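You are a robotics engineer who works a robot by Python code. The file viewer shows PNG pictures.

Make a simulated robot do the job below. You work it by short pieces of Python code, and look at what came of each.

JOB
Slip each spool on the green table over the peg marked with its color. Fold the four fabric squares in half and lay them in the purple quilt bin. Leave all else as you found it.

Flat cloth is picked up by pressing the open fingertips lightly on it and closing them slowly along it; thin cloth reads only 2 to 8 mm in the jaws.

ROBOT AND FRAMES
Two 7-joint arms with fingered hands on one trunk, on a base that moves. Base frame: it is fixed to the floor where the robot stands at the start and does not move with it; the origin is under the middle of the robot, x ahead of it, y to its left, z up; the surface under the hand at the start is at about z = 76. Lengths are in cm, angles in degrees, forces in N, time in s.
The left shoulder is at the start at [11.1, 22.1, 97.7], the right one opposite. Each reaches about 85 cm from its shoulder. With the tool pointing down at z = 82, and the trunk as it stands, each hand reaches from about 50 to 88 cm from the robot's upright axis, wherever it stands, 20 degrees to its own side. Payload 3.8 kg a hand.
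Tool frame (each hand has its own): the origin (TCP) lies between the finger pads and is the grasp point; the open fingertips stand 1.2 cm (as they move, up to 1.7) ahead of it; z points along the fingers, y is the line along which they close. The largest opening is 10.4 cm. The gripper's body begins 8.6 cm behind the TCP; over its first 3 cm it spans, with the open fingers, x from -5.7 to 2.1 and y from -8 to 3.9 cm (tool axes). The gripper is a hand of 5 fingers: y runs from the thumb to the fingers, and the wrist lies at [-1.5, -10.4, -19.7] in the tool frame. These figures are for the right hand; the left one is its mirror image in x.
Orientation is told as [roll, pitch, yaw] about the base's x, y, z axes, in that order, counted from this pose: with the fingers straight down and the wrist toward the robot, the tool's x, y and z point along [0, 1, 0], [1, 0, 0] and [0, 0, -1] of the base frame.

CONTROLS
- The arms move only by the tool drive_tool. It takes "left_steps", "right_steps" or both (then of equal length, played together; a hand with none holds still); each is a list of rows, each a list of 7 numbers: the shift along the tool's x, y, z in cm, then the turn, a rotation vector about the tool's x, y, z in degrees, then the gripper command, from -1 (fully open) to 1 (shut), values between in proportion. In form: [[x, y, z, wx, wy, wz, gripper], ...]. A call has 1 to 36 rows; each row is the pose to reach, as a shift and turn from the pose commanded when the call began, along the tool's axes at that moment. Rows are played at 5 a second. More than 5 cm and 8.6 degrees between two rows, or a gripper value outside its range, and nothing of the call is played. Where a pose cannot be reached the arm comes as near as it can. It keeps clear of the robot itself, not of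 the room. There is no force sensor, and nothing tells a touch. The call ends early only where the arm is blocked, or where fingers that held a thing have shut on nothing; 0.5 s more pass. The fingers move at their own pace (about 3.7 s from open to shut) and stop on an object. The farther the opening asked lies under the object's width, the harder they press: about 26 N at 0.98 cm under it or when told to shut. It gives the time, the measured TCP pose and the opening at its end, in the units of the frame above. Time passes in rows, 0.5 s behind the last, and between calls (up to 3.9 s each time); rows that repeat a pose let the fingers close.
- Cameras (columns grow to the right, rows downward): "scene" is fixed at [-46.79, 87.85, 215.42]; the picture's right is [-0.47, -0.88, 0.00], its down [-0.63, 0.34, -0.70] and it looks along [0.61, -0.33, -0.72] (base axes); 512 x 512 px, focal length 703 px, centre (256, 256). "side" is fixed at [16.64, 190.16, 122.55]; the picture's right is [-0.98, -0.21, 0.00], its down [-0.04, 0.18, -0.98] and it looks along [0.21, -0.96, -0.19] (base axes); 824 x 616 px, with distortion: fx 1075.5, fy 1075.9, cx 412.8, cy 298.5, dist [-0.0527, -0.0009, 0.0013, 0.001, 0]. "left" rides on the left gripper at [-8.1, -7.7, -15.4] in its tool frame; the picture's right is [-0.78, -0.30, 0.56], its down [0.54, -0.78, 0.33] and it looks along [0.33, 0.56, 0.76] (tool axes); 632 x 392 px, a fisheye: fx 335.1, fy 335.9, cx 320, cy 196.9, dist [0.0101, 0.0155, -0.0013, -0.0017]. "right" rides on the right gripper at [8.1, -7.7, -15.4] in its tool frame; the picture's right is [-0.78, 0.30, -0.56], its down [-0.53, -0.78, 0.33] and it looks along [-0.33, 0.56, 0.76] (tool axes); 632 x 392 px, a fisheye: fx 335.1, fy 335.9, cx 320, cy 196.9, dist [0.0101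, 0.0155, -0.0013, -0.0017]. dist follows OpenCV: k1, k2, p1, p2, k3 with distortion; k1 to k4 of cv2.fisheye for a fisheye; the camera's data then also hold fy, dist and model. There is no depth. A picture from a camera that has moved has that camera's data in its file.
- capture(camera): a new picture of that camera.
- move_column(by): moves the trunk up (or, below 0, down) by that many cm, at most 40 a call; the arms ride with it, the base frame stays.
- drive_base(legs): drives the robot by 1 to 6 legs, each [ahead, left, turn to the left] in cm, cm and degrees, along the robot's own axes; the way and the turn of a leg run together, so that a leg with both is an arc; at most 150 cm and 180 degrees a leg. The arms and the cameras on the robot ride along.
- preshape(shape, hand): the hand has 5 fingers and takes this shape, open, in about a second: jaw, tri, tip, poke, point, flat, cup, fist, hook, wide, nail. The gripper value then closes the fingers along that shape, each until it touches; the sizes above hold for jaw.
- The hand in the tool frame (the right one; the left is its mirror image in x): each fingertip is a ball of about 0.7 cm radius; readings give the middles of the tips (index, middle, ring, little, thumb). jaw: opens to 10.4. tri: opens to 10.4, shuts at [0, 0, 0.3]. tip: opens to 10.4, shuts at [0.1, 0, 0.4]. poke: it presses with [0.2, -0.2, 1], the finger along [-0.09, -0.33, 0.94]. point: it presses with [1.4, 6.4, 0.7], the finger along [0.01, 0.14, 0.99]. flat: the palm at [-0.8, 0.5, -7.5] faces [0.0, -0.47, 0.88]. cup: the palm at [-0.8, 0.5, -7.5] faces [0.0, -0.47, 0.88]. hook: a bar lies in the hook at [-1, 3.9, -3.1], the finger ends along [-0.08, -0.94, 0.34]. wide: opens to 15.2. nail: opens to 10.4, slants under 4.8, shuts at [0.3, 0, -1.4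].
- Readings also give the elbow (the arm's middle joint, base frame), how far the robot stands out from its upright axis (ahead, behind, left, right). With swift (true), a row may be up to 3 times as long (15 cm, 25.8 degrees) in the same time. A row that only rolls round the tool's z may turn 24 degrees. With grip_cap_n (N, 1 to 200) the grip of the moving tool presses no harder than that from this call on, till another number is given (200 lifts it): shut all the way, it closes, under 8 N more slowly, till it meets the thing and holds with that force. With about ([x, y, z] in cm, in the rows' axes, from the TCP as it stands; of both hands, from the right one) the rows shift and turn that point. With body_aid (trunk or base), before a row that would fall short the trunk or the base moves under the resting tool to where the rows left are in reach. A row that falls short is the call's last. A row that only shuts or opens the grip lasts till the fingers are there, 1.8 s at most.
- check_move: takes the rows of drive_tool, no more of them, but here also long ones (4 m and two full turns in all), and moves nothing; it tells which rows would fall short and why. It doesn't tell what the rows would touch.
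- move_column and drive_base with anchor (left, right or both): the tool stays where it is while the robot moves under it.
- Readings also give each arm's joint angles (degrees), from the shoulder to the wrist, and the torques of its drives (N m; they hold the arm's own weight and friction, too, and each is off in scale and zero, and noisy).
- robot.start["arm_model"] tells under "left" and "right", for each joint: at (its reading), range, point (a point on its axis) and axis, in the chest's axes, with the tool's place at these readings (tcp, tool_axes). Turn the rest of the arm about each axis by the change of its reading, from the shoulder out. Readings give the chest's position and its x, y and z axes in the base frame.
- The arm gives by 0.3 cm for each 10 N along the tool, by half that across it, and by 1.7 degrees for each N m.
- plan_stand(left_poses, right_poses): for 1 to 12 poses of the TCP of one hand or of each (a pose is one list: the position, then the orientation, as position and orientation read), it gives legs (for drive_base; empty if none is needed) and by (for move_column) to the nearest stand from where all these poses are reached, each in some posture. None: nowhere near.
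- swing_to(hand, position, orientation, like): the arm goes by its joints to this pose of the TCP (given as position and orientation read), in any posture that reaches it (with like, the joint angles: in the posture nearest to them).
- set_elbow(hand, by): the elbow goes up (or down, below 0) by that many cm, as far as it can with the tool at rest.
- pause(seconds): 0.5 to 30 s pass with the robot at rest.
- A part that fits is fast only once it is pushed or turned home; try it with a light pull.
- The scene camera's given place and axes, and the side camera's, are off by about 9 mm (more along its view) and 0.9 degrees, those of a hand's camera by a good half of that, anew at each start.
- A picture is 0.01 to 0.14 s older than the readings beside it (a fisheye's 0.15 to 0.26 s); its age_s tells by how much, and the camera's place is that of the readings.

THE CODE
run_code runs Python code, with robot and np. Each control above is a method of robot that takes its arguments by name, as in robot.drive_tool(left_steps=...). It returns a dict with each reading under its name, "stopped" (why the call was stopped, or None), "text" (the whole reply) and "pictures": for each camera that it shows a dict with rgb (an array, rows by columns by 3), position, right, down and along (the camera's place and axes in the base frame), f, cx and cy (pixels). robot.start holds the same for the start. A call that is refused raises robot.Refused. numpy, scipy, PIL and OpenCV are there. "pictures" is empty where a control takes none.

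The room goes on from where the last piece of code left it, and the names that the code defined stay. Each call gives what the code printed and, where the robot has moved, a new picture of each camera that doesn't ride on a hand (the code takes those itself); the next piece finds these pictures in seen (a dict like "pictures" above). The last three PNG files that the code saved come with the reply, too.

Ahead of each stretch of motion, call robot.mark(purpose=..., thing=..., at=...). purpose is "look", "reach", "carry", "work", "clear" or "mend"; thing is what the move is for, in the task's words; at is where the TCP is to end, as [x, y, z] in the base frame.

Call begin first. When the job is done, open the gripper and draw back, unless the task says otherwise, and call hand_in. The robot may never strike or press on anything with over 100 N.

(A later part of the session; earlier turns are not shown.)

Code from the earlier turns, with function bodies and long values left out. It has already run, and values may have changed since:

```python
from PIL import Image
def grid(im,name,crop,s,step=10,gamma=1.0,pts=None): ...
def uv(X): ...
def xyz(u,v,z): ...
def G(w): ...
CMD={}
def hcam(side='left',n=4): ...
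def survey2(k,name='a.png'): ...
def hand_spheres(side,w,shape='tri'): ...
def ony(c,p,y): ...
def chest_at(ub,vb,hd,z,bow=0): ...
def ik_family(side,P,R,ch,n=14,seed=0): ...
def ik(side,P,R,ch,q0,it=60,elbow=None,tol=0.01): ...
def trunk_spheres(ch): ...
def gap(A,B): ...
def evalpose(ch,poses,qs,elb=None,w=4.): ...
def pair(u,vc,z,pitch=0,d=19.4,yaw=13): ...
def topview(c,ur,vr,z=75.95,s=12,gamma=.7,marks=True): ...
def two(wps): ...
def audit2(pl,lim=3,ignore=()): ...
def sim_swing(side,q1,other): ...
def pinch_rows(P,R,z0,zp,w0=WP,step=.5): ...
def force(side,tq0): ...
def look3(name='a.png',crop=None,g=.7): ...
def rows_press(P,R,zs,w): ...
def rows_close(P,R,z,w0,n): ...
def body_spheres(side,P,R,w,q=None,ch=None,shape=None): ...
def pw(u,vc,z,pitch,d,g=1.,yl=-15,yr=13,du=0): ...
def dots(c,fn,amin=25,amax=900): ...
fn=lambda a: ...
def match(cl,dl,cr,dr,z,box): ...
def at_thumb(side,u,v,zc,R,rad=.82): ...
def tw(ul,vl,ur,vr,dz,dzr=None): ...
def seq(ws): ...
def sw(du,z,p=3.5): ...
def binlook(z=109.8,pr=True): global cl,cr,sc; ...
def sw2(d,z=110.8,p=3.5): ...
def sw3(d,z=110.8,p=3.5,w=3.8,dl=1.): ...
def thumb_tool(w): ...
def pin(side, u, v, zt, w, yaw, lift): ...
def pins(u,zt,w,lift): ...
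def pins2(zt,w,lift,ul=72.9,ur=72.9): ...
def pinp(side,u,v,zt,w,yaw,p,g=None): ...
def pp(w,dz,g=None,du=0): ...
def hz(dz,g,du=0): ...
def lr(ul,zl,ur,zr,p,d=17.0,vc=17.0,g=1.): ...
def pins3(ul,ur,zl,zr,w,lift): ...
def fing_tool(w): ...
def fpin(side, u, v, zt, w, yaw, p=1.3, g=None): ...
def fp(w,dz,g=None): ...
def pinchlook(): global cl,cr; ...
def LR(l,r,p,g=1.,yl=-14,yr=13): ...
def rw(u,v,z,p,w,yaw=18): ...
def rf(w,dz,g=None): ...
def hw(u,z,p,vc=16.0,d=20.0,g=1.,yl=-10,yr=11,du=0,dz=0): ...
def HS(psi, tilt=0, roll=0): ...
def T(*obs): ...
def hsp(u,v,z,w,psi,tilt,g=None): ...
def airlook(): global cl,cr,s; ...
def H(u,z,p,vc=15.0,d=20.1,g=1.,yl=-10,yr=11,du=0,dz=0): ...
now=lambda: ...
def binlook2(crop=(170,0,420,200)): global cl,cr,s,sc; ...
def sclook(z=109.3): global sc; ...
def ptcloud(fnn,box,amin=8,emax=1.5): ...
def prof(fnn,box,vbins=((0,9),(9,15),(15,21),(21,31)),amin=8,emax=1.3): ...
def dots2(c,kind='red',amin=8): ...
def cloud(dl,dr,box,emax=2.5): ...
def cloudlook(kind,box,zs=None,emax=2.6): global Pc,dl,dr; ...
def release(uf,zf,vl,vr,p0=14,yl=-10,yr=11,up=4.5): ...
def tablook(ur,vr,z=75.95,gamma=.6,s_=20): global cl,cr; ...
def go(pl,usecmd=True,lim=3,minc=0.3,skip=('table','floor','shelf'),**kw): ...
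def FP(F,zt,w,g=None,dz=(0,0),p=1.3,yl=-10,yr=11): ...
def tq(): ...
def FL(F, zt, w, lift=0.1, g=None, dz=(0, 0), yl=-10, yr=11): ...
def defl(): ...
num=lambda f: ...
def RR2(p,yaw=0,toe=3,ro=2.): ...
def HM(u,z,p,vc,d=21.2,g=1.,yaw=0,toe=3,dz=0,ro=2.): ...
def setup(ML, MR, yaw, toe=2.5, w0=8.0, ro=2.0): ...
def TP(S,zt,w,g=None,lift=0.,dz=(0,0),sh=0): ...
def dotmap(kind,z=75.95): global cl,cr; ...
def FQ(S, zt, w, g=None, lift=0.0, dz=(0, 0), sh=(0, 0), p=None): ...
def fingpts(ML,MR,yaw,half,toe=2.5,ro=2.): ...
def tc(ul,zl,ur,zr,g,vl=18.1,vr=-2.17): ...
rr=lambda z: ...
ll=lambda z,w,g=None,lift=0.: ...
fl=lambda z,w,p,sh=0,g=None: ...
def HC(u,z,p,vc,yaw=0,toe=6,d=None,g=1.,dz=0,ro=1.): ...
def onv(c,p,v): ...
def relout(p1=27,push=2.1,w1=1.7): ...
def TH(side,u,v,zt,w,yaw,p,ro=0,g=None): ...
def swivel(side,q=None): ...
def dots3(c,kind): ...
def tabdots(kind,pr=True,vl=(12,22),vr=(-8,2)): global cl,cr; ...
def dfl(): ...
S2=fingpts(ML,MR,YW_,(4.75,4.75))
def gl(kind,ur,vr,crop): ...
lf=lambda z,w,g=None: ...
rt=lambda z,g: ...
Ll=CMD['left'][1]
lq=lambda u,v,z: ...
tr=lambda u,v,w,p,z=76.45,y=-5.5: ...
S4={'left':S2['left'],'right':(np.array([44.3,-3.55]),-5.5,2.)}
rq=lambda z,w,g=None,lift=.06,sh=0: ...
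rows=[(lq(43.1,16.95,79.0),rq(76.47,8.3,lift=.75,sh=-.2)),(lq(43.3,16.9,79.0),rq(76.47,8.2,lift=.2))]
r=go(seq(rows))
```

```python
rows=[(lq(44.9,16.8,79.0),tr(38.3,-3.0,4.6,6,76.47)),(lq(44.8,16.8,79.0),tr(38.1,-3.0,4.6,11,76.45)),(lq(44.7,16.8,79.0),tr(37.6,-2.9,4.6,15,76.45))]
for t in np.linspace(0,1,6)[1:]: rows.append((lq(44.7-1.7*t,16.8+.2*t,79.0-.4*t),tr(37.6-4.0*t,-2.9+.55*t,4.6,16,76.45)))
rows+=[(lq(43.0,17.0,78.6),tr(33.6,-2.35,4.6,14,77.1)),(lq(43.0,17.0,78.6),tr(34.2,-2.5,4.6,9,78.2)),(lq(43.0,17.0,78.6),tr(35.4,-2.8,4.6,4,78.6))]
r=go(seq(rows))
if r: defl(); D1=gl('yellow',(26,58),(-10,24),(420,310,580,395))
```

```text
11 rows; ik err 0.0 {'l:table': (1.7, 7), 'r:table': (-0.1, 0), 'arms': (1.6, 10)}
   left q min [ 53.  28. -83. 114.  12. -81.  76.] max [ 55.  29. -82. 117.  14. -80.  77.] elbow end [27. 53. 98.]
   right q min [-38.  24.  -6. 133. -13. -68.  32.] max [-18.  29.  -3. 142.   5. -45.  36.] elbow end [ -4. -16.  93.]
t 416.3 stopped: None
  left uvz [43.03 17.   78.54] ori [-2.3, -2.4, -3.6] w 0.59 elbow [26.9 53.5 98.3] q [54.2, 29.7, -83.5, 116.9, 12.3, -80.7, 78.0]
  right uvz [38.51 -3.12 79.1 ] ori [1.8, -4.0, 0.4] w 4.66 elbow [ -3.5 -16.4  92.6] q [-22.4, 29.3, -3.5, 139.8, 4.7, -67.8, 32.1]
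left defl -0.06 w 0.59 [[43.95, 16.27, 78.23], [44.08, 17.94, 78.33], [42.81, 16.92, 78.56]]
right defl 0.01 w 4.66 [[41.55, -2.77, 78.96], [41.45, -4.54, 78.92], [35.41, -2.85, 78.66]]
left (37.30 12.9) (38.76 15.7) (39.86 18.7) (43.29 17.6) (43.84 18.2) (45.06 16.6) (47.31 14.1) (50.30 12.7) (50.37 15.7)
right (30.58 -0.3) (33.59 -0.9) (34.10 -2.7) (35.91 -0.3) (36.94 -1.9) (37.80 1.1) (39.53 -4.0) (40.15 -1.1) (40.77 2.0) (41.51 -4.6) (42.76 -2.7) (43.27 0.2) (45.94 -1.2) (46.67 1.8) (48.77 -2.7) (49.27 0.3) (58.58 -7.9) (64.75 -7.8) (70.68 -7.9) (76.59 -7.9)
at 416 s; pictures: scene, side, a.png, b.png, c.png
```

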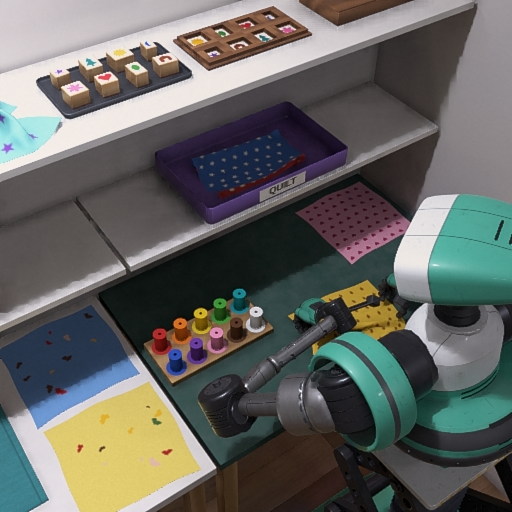

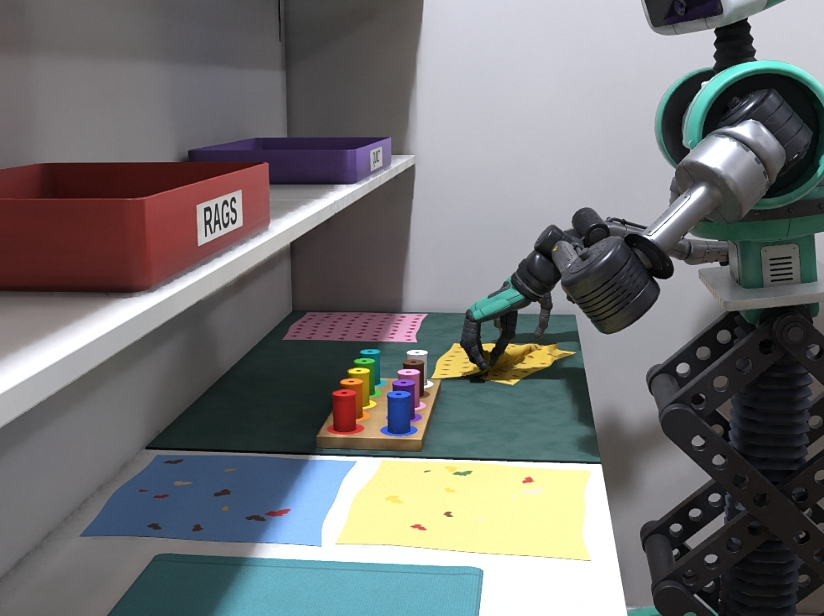

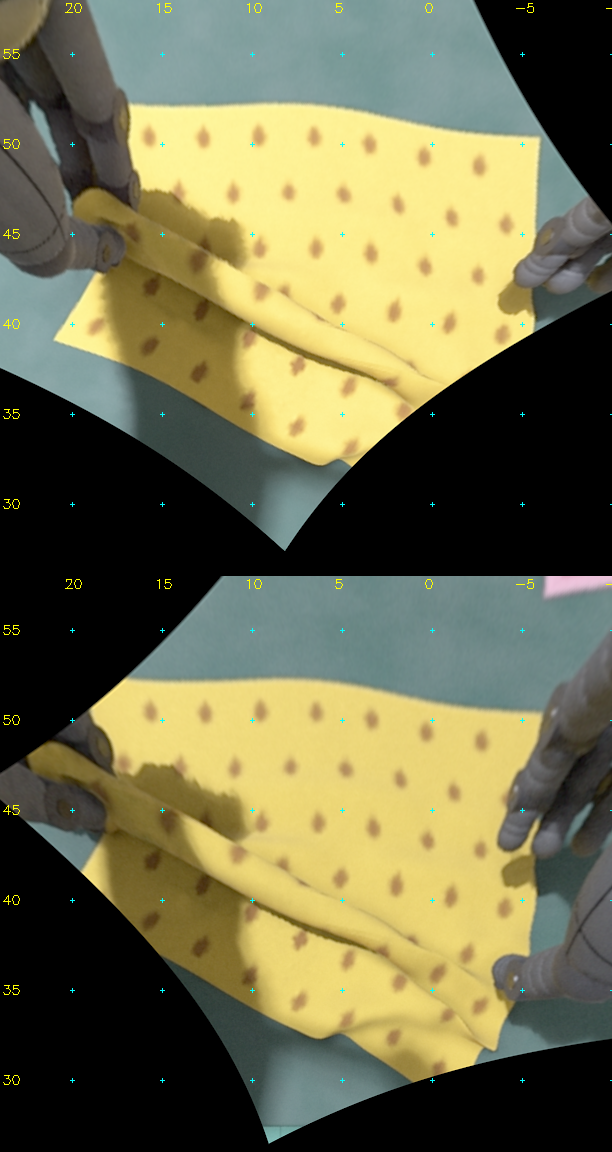

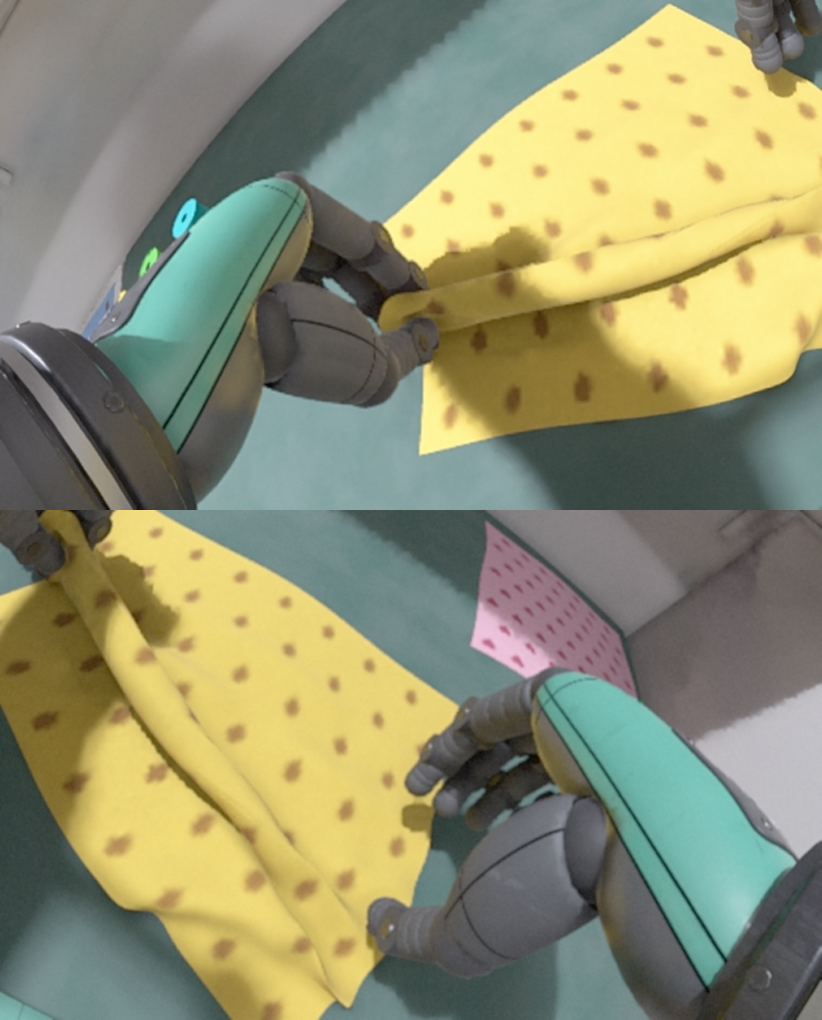

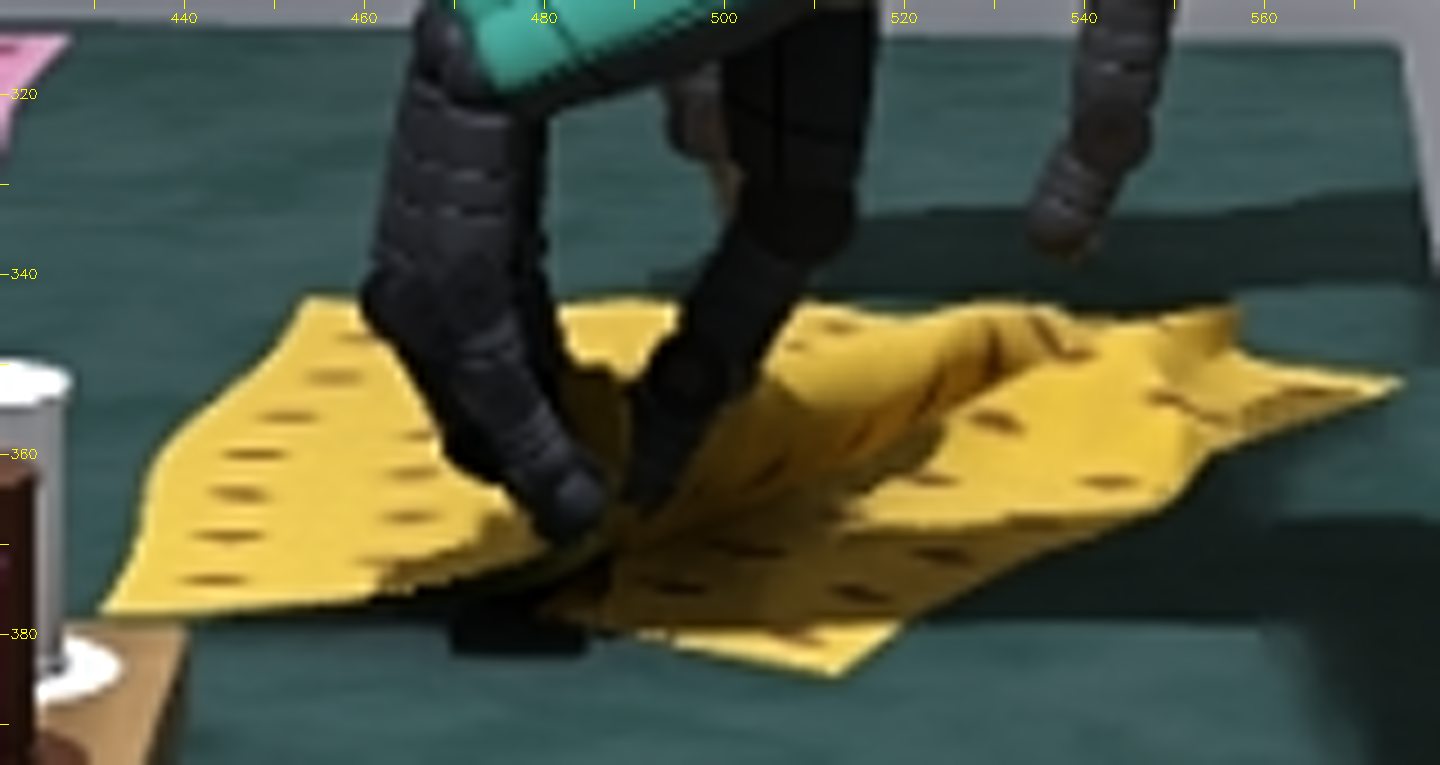

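```python
import inspect
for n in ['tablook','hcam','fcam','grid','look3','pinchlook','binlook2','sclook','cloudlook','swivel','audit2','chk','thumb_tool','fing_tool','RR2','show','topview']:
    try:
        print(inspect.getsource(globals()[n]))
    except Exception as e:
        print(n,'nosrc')
o=gl('yellow',(26,58),(-10,24),(420,310,580,395))
defl(); print(S4)
```

```text
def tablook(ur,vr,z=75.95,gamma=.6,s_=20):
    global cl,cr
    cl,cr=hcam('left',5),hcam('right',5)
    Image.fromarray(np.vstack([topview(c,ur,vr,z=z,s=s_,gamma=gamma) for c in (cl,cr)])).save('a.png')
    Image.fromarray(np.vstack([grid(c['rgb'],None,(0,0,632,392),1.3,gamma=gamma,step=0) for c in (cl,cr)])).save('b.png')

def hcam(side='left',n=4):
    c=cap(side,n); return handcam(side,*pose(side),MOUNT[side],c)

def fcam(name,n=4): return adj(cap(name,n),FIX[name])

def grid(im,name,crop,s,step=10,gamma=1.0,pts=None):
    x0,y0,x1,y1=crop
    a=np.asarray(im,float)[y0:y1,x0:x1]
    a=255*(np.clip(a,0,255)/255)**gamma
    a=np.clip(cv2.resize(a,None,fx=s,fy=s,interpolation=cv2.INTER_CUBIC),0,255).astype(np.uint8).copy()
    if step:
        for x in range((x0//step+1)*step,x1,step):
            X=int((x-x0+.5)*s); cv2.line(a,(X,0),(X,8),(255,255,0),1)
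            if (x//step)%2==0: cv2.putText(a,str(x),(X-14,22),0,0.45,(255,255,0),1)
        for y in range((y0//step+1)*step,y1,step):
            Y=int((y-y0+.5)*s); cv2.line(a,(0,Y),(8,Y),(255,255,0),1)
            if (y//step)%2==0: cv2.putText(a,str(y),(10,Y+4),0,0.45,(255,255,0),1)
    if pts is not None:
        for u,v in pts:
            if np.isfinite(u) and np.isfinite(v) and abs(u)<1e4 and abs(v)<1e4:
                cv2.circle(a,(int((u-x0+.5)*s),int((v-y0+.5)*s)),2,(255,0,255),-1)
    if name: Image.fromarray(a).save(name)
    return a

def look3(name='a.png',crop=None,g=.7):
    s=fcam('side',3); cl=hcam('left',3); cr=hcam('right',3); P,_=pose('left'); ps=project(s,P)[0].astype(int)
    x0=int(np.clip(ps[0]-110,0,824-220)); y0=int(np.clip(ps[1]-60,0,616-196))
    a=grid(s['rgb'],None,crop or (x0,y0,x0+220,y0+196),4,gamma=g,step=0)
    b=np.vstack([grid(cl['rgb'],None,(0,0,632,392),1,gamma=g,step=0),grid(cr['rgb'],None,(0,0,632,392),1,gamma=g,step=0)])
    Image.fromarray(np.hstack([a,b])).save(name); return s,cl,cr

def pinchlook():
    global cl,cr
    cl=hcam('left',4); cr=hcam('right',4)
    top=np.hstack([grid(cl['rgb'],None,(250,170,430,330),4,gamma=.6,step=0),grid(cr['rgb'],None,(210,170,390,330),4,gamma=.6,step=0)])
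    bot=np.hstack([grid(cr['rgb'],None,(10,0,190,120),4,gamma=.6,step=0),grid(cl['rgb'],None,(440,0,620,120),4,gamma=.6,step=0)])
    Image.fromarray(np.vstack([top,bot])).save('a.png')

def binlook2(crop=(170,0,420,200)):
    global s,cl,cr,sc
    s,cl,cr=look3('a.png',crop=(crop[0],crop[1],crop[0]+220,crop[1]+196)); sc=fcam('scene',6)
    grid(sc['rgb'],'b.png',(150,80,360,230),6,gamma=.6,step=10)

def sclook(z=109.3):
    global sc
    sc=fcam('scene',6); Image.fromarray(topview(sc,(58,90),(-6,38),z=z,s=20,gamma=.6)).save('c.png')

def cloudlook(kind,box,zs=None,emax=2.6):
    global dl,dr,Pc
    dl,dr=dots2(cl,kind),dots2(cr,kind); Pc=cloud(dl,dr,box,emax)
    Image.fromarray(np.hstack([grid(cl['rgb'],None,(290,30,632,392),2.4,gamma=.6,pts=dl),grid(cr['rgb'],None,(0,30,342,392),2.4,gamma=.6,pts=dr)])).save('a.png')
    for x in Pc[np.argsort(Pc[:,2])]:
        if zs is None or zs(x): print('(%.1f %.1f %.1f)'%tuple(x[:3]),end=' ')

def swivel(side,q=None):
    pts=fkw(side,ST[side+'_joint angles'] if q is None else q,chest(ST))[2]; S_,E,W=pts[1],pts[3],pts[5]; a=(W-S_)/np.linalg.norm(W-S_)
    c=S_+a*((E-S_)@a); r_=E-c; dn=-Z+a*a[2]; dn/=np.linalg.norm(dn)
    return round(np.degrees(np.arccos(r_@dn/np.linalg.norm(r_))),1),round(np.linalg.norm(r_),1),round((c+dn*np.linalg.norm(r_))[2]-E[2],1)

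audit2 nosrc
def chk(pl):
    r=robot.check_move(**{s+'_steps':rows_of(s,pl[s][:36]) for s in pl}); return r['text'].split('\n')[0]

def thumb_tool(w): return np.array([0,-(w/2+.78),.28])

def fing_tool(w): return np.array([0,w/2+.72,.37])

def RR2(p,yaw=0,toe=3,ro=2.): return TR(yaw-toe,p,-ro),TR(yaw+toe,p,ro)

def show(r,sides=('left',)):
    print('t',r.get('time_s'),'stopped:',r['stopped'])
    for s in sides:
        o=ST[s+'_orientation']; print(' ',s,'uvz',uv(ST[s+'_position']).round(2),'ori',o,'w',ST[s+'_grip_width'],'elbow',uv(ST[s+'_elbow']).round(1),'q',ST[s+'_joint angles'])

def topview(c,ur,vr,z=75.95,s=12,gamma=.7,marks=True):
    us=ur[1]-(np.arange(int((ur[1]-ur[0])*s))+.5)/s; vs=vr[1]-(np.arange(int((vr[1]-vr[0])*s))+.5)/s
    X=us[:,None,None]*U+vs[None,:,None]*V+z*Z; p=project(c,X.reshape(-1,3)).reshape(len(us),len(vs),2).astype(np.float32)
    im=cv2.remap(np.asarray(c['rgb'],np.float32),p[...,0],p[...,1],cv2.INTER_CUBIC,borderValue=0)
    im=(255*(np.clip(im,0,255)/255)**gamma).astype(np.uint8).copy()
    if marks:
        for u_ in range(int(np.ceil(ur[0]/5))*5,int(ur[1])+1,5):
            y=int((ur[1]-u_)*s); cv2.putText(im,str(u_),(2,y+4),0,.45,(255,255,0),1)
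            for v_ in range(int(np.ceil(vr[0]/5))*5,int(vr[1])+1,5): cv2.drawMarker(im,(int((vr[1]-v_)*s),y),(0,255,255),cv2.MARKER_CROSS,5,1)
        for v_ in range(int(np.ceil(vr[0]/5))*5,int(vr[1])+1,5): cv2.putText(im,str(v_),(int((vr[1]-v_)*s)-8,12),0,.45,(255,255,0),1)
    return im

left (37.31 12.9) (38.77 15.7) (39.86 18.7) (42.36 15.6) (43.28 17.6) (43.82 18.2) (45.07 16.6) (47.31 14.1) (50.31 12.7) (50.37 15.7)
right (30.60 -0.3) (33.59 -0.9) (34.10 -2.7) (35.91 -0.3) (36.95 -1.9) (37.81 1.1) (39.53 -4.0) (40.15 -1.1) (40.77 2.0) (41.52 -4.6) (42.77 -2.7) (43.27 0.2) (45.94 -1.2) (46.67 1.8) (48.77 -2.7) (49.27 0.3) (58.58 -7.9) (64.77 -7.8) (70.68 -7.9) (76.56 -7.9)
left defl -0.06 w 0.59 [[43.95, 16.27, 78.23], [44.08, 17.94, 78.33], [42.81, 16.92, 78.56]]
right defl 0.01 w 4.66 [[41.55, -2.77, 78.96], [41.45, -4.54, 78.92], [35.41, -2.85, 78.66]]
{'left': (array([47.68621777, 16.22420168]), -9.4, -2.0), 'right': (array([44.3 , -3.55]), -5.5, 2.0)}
at 416 s; pictures: a.png, b.png, c.png
```

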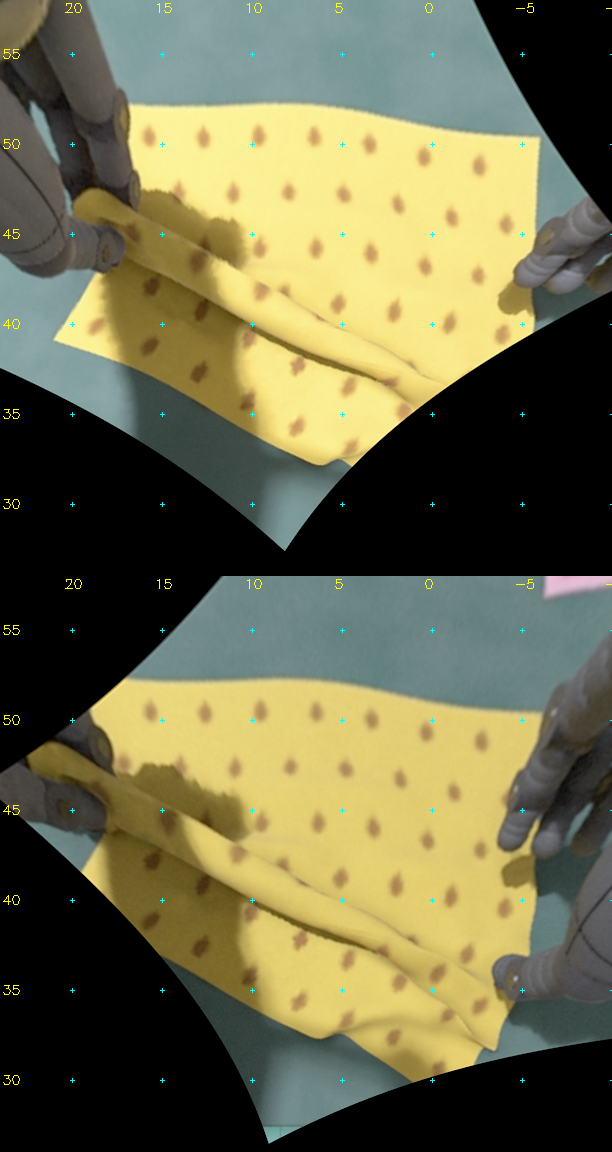

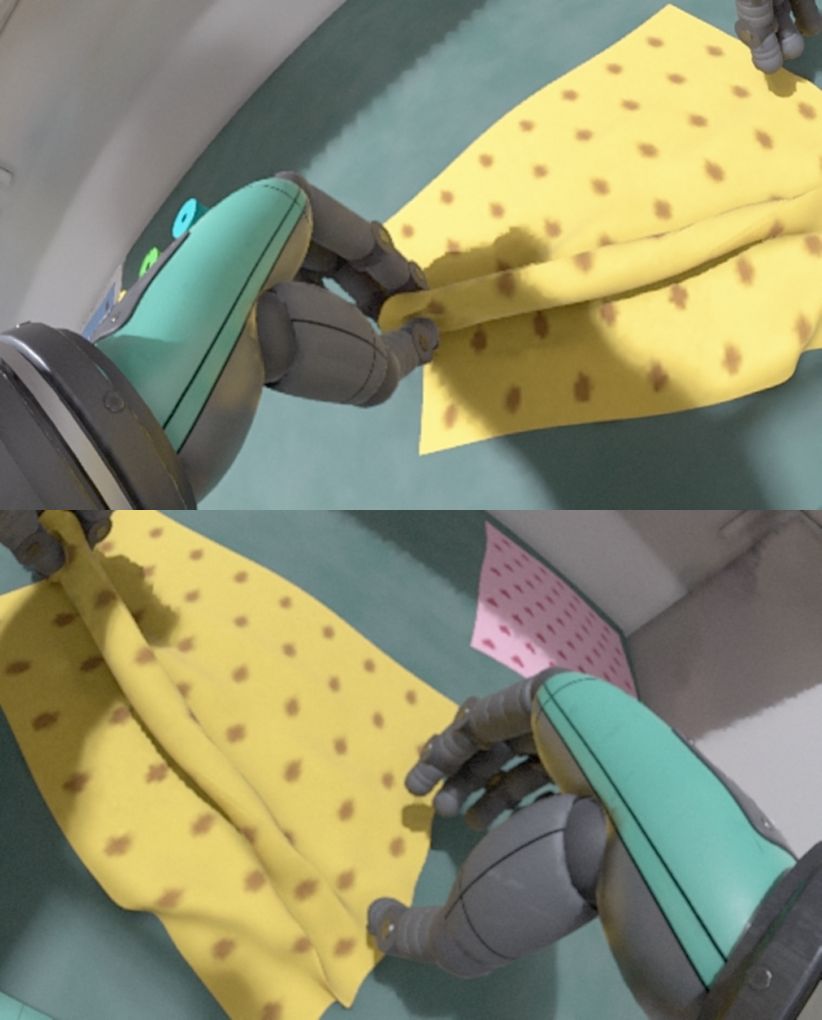

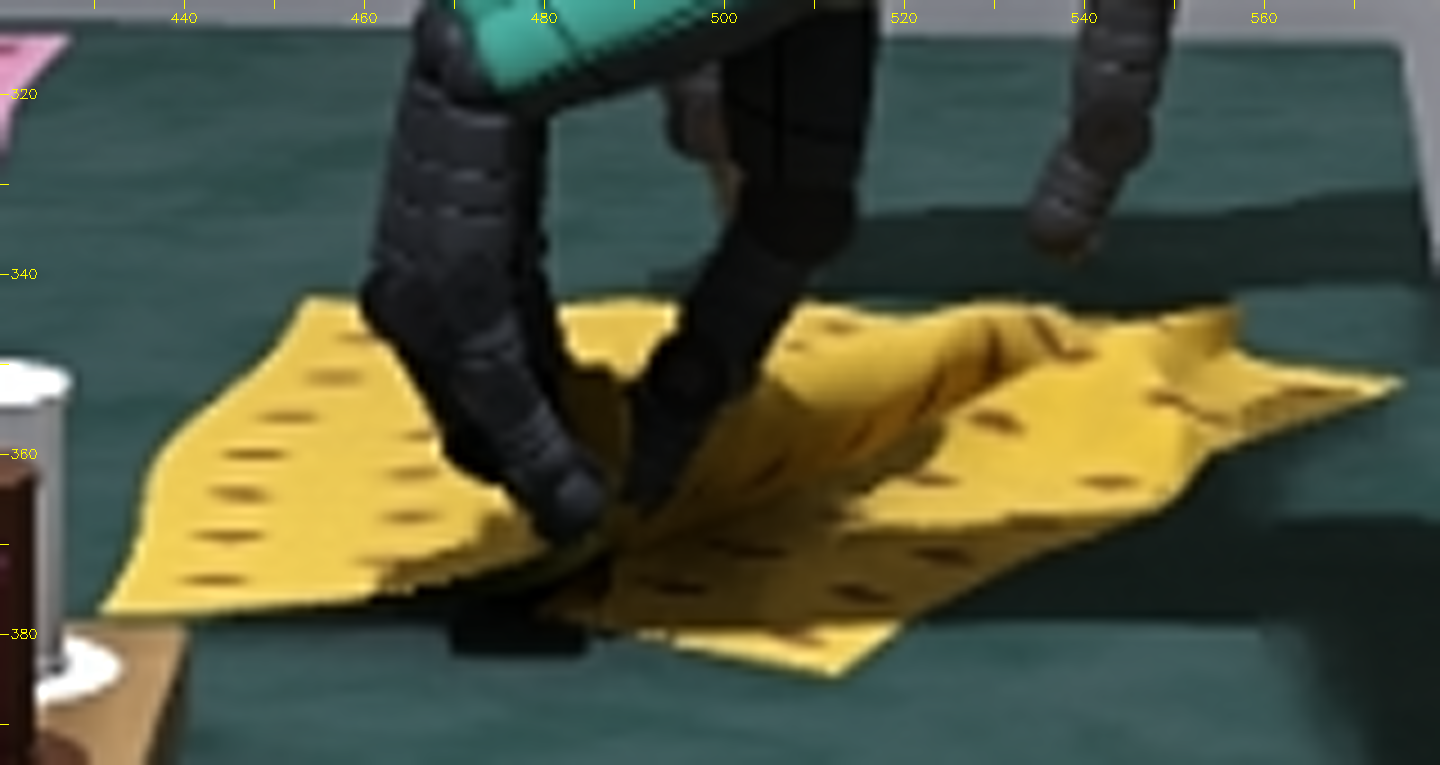

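```python
S4['right']=(np.array([41.25,-3.35]),-5.5,2.)
robot.mark(purpose='reach',thing='yellow fabric square',at=list(xyz(40.0,-3.2,76.8).round(1)))
L0=lq(43.0,17.0,78.55)
ws=[(L0,rq(77.7,4.6)),(L0,rq(76.9,4.6)),(L0,rq(76.48,4.6))]
for k,w in enumerate([4.25,3.85,3.45,3.05,2.65,2.3]):
    ws.append((lq(43.0+.1*(k+1),17.0,78.55),rq(76.48,w)))
pl=seq(ws)
print([uv(w[1][0]+w[1][1]@thumb_tool(x)).round(2) for w,x in zip(ws,[4.6,4.6,4.6,4.25,3.85,3.45,3.05,2.65,2.3])])
r=go(pl,grip_cap_n=12); defl()
o=gl('yellow',(26,58),(-10,24),(420,310,580,395))
```

```text
[array([35.18, -2.77, 77.7 ]), array([35.18, -2.77, 76.9 ]), array([35.18, -2.77, 76.48]), array([35.53, -2.8 , 76.48]), array([35.92, -2.84, 76.48]), array([36.32, -2.88, 76.48]), array([36.72, -2.92, 76.48]), array([37.12, -2.96, 76.48]), array([37.47, -2.99, 76.48])]
9 rows; ik err 0.0 {'l:table': (1.7, 8), 'r:table': (-0.1, 2), 'arms': (1.4, 0)}
   left q min [ 54.  29. -84. 116.  12. -81.  78.] max [ 55.  30. -83. 117.  13. -80.  78.] elbow end [27. 53. 98.]
   right q min [-22.  29.  -5. 135.   6. -69.  31.] max [-19.  29.  -4. 138.   6. -67.  32.] elbow end [ -2. -16.  92.]
t 418.6 stopped: None
  left uvz [43.61 16.98 78.5 ] ori [-2.3, -2.4, -3.6] w 0.59 elbow [27.  53.5 98.3] q [54.4, 29.4, -83.1, 115.9, 12.7, -80.0, 77.5]
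  right uvz [39.38 -3.21 76.88] ori [2.1, -2.3, 0.4] w 1.9 elbow [ -2.5 -16.1  92. ] q [-19.7, 28.9, -4.9, 134.9, 5.8, -66.6, 31.4]
left defl -0.05 w 0.59 [[44.53, 16.26, 78.19], [44.67, 17.93, 78.29], [43.39, 16.91, 78.52]]
right defl 0.05 w 1.9 [[40.72, -2.76, 76.63], [40.84, -4.4, 76.62], [38.36, -3.01, 76.74]]
left (37.35 13.0) (38.78 15.8) (39.85 18.8) (44.36 18.1) (45.64 16.7) (47.16 14.1) (50.33 12.7) (50.38 15.7)
right (32.45 1.8) (34.39 -1.0) (35.82 1.9) (36.53 -2.7) (37.34 -0.4) (37.48 -1.9) (40.27 -1.1) (41.13 2.0) (42.68 -2.6) (43.26 0.2) (45.96 -1.3) (46.72 1.7) (48.81 -2.8) (49.34 0.2)
at 419 s; pictures: scene, side, a.png, b.png, c.png
```

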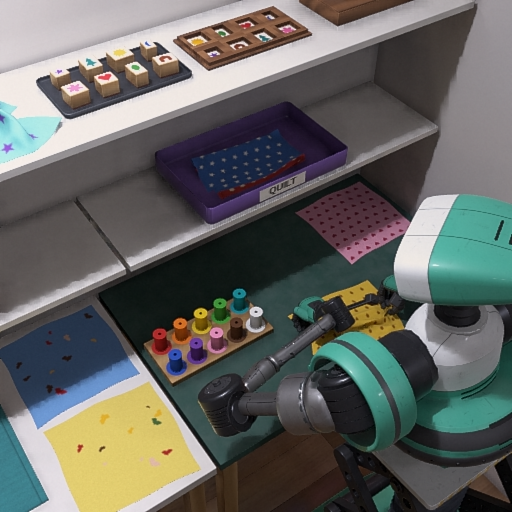

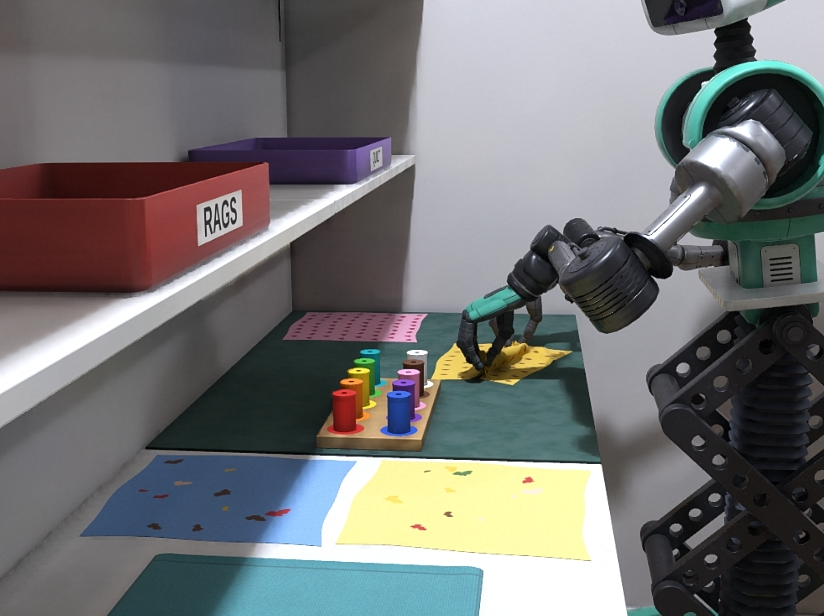

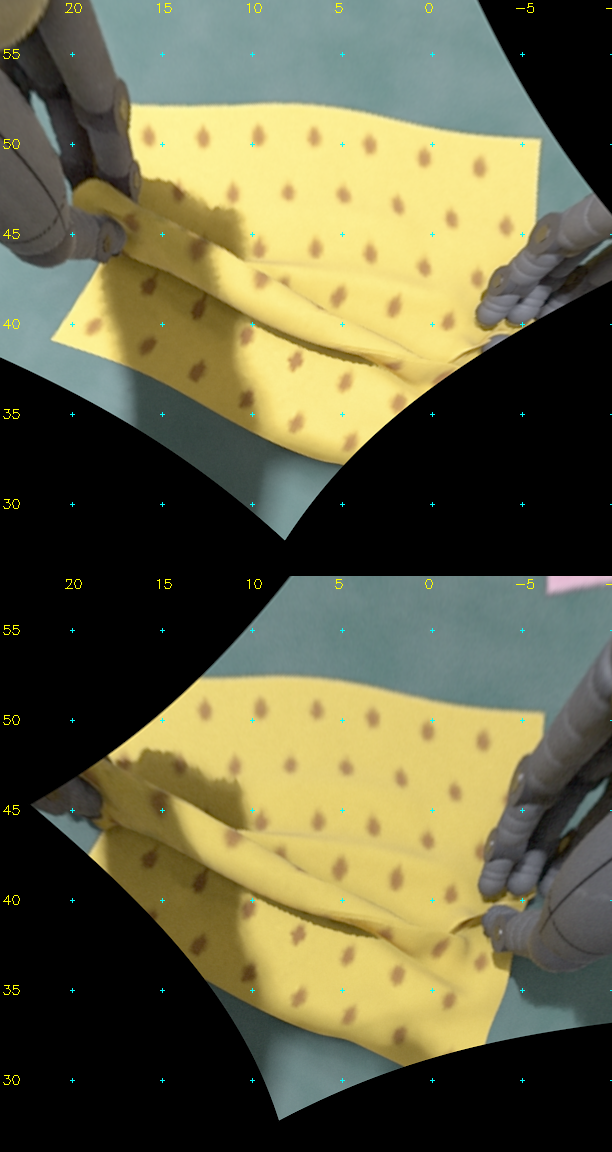

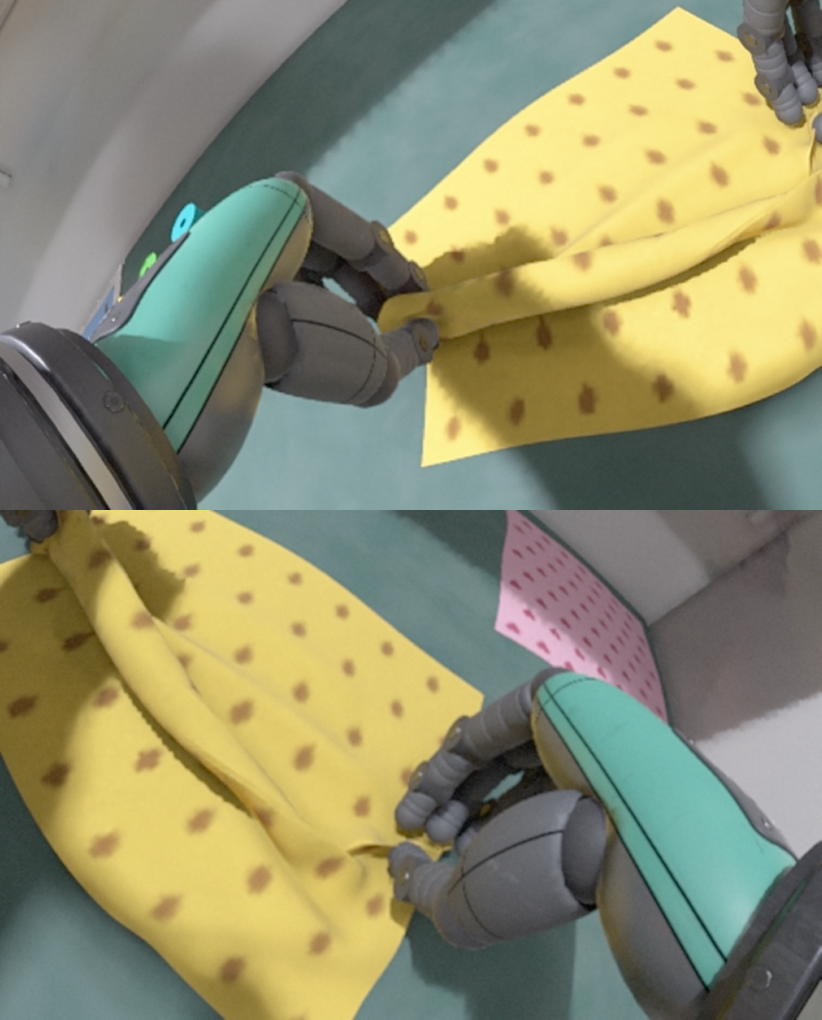

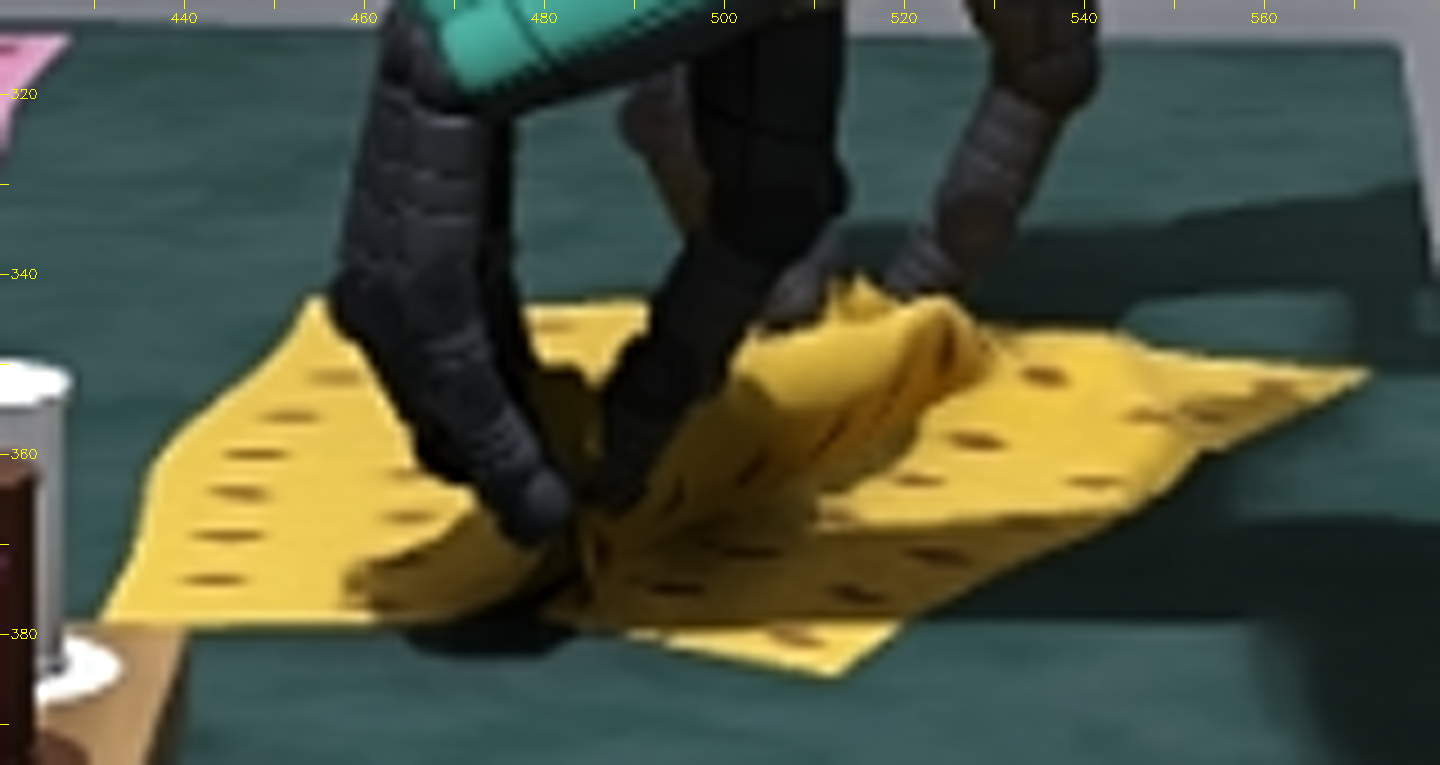

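```python
cr=hcam('right',8); cl=hcam('left',8)
a=grid(cr['rgb'],None,(230,200,380,330),6,gamma=.8,step=0)
b=grid(cl['rgb'],None,(532,40,632,170),6,gamma=.9,step=0)
Image.fromarray(np.hstack([a,b])).save('a.png')
```

```text
at 419 s; pictures: a.png
```

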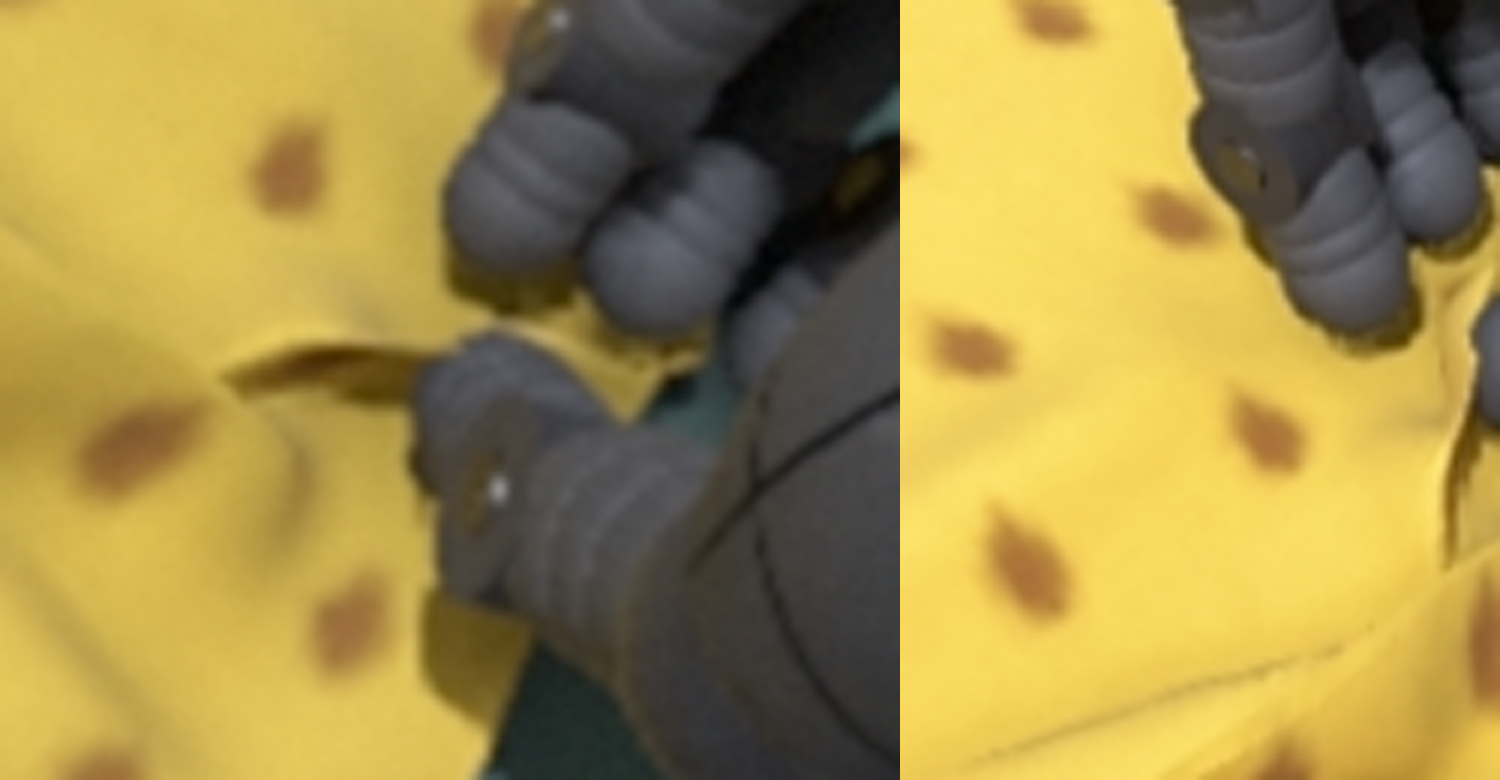

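```python
robot.mark(purpose='reach',thing='yellow fabric square',at=list(xyz(39.6,-3.2,78.8).round(1)))
P0,Rr_=CMD['right']; p0=uv(P0); print(p0)
rr=lambda du,dz,g:(xyz(p0[0]+du,p0[1],p0[2]+dz),Rr_,g)
L1=lq(43.6,17.0,78.55)
ws=[(L1,rr(.1,0,G(1.4))),(L1,rr(.15,.03,G(.7))),(L1,rr(.15,.08,1.)),(L1,rr(.15,.08,1.)),(L1,rr(.15,.4,1.)),(L1,rr(.15,1.0,1.)),(L1,rr(.15,1.8,1.)),(L1,rr(.15,2.5,1.))]
r=go(seq(ws)); defl()
o=gl('yellow',(26,58),(-10,24),(420,310,580,395))
```

```text
[39.37487801 -3.18241883 76.83200761]
8 rows; ik err 0.0 {'l:table': (1.7, 7), 'r:table': (-0.0, 1), 'arms': (1.3, 6)}
   left q min [ 54.  29. -83. 116.  13. -80.  78.] max [ 54.  29. -83. 116.  13. -80.  78.] elbow end [27. 53. 98.]
   right q min [-19.  29.  -5. 134.   6. -71.  31.] max [-18.  30.  -4. 138.   8. -67.  31.] elbow end [ -2. -17.  92.]
t 421.2 stopped: None
  left uvz [43.6  16.99 78.5 ] ori [-2.3, -2.4, -3.6] w 0.59 elbow [27.  53.5 98.3] q [54.4, 29.5, -83.1, 115.9, 12.7, -80.0, 77.5]
  right uvz [39.59 -3.21 79.35] ori [2.1, -2.2, 0.4] w 0.73 elbow [ -1.6 -16.5  91.9] q [-17.9, 29.4, -3.8, 137.9, 7.9, -71.2, 31.0]
left defl -0.05 w 0.59 [[44.52, 16.26, 78.19], [44.66, 17.93, 78.29], [43.38, 16.91, 78.52]]
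right defl 0.02 w 0.73 [[40.54, -2.62, 79.1], [40.13, -4.38, 79.04], [39.3, -3.08, 79.32]]
left (37.40 12.9) (38.80 15.7) (39.84 18.7) (43.82 17.6) (44.40 18.1) (45.48 16.7) (47.17 13.9) (50.30 12.3) (50.54 15.4)
right (32.05 -1.3) (33.02 1.6) (35.35 -0.8) (35.85 1.9) (40.00 0.4) (42.10 -1.9) (42.42 1.5) (42.78 -3.3) (45.49 -1.5) (46.24 1.5) (48.25 -3.1) (48.82 -0.1) (64.97 -8.0)
at 421 s; pictures: scene, side, a.png, b.png, c.png
```

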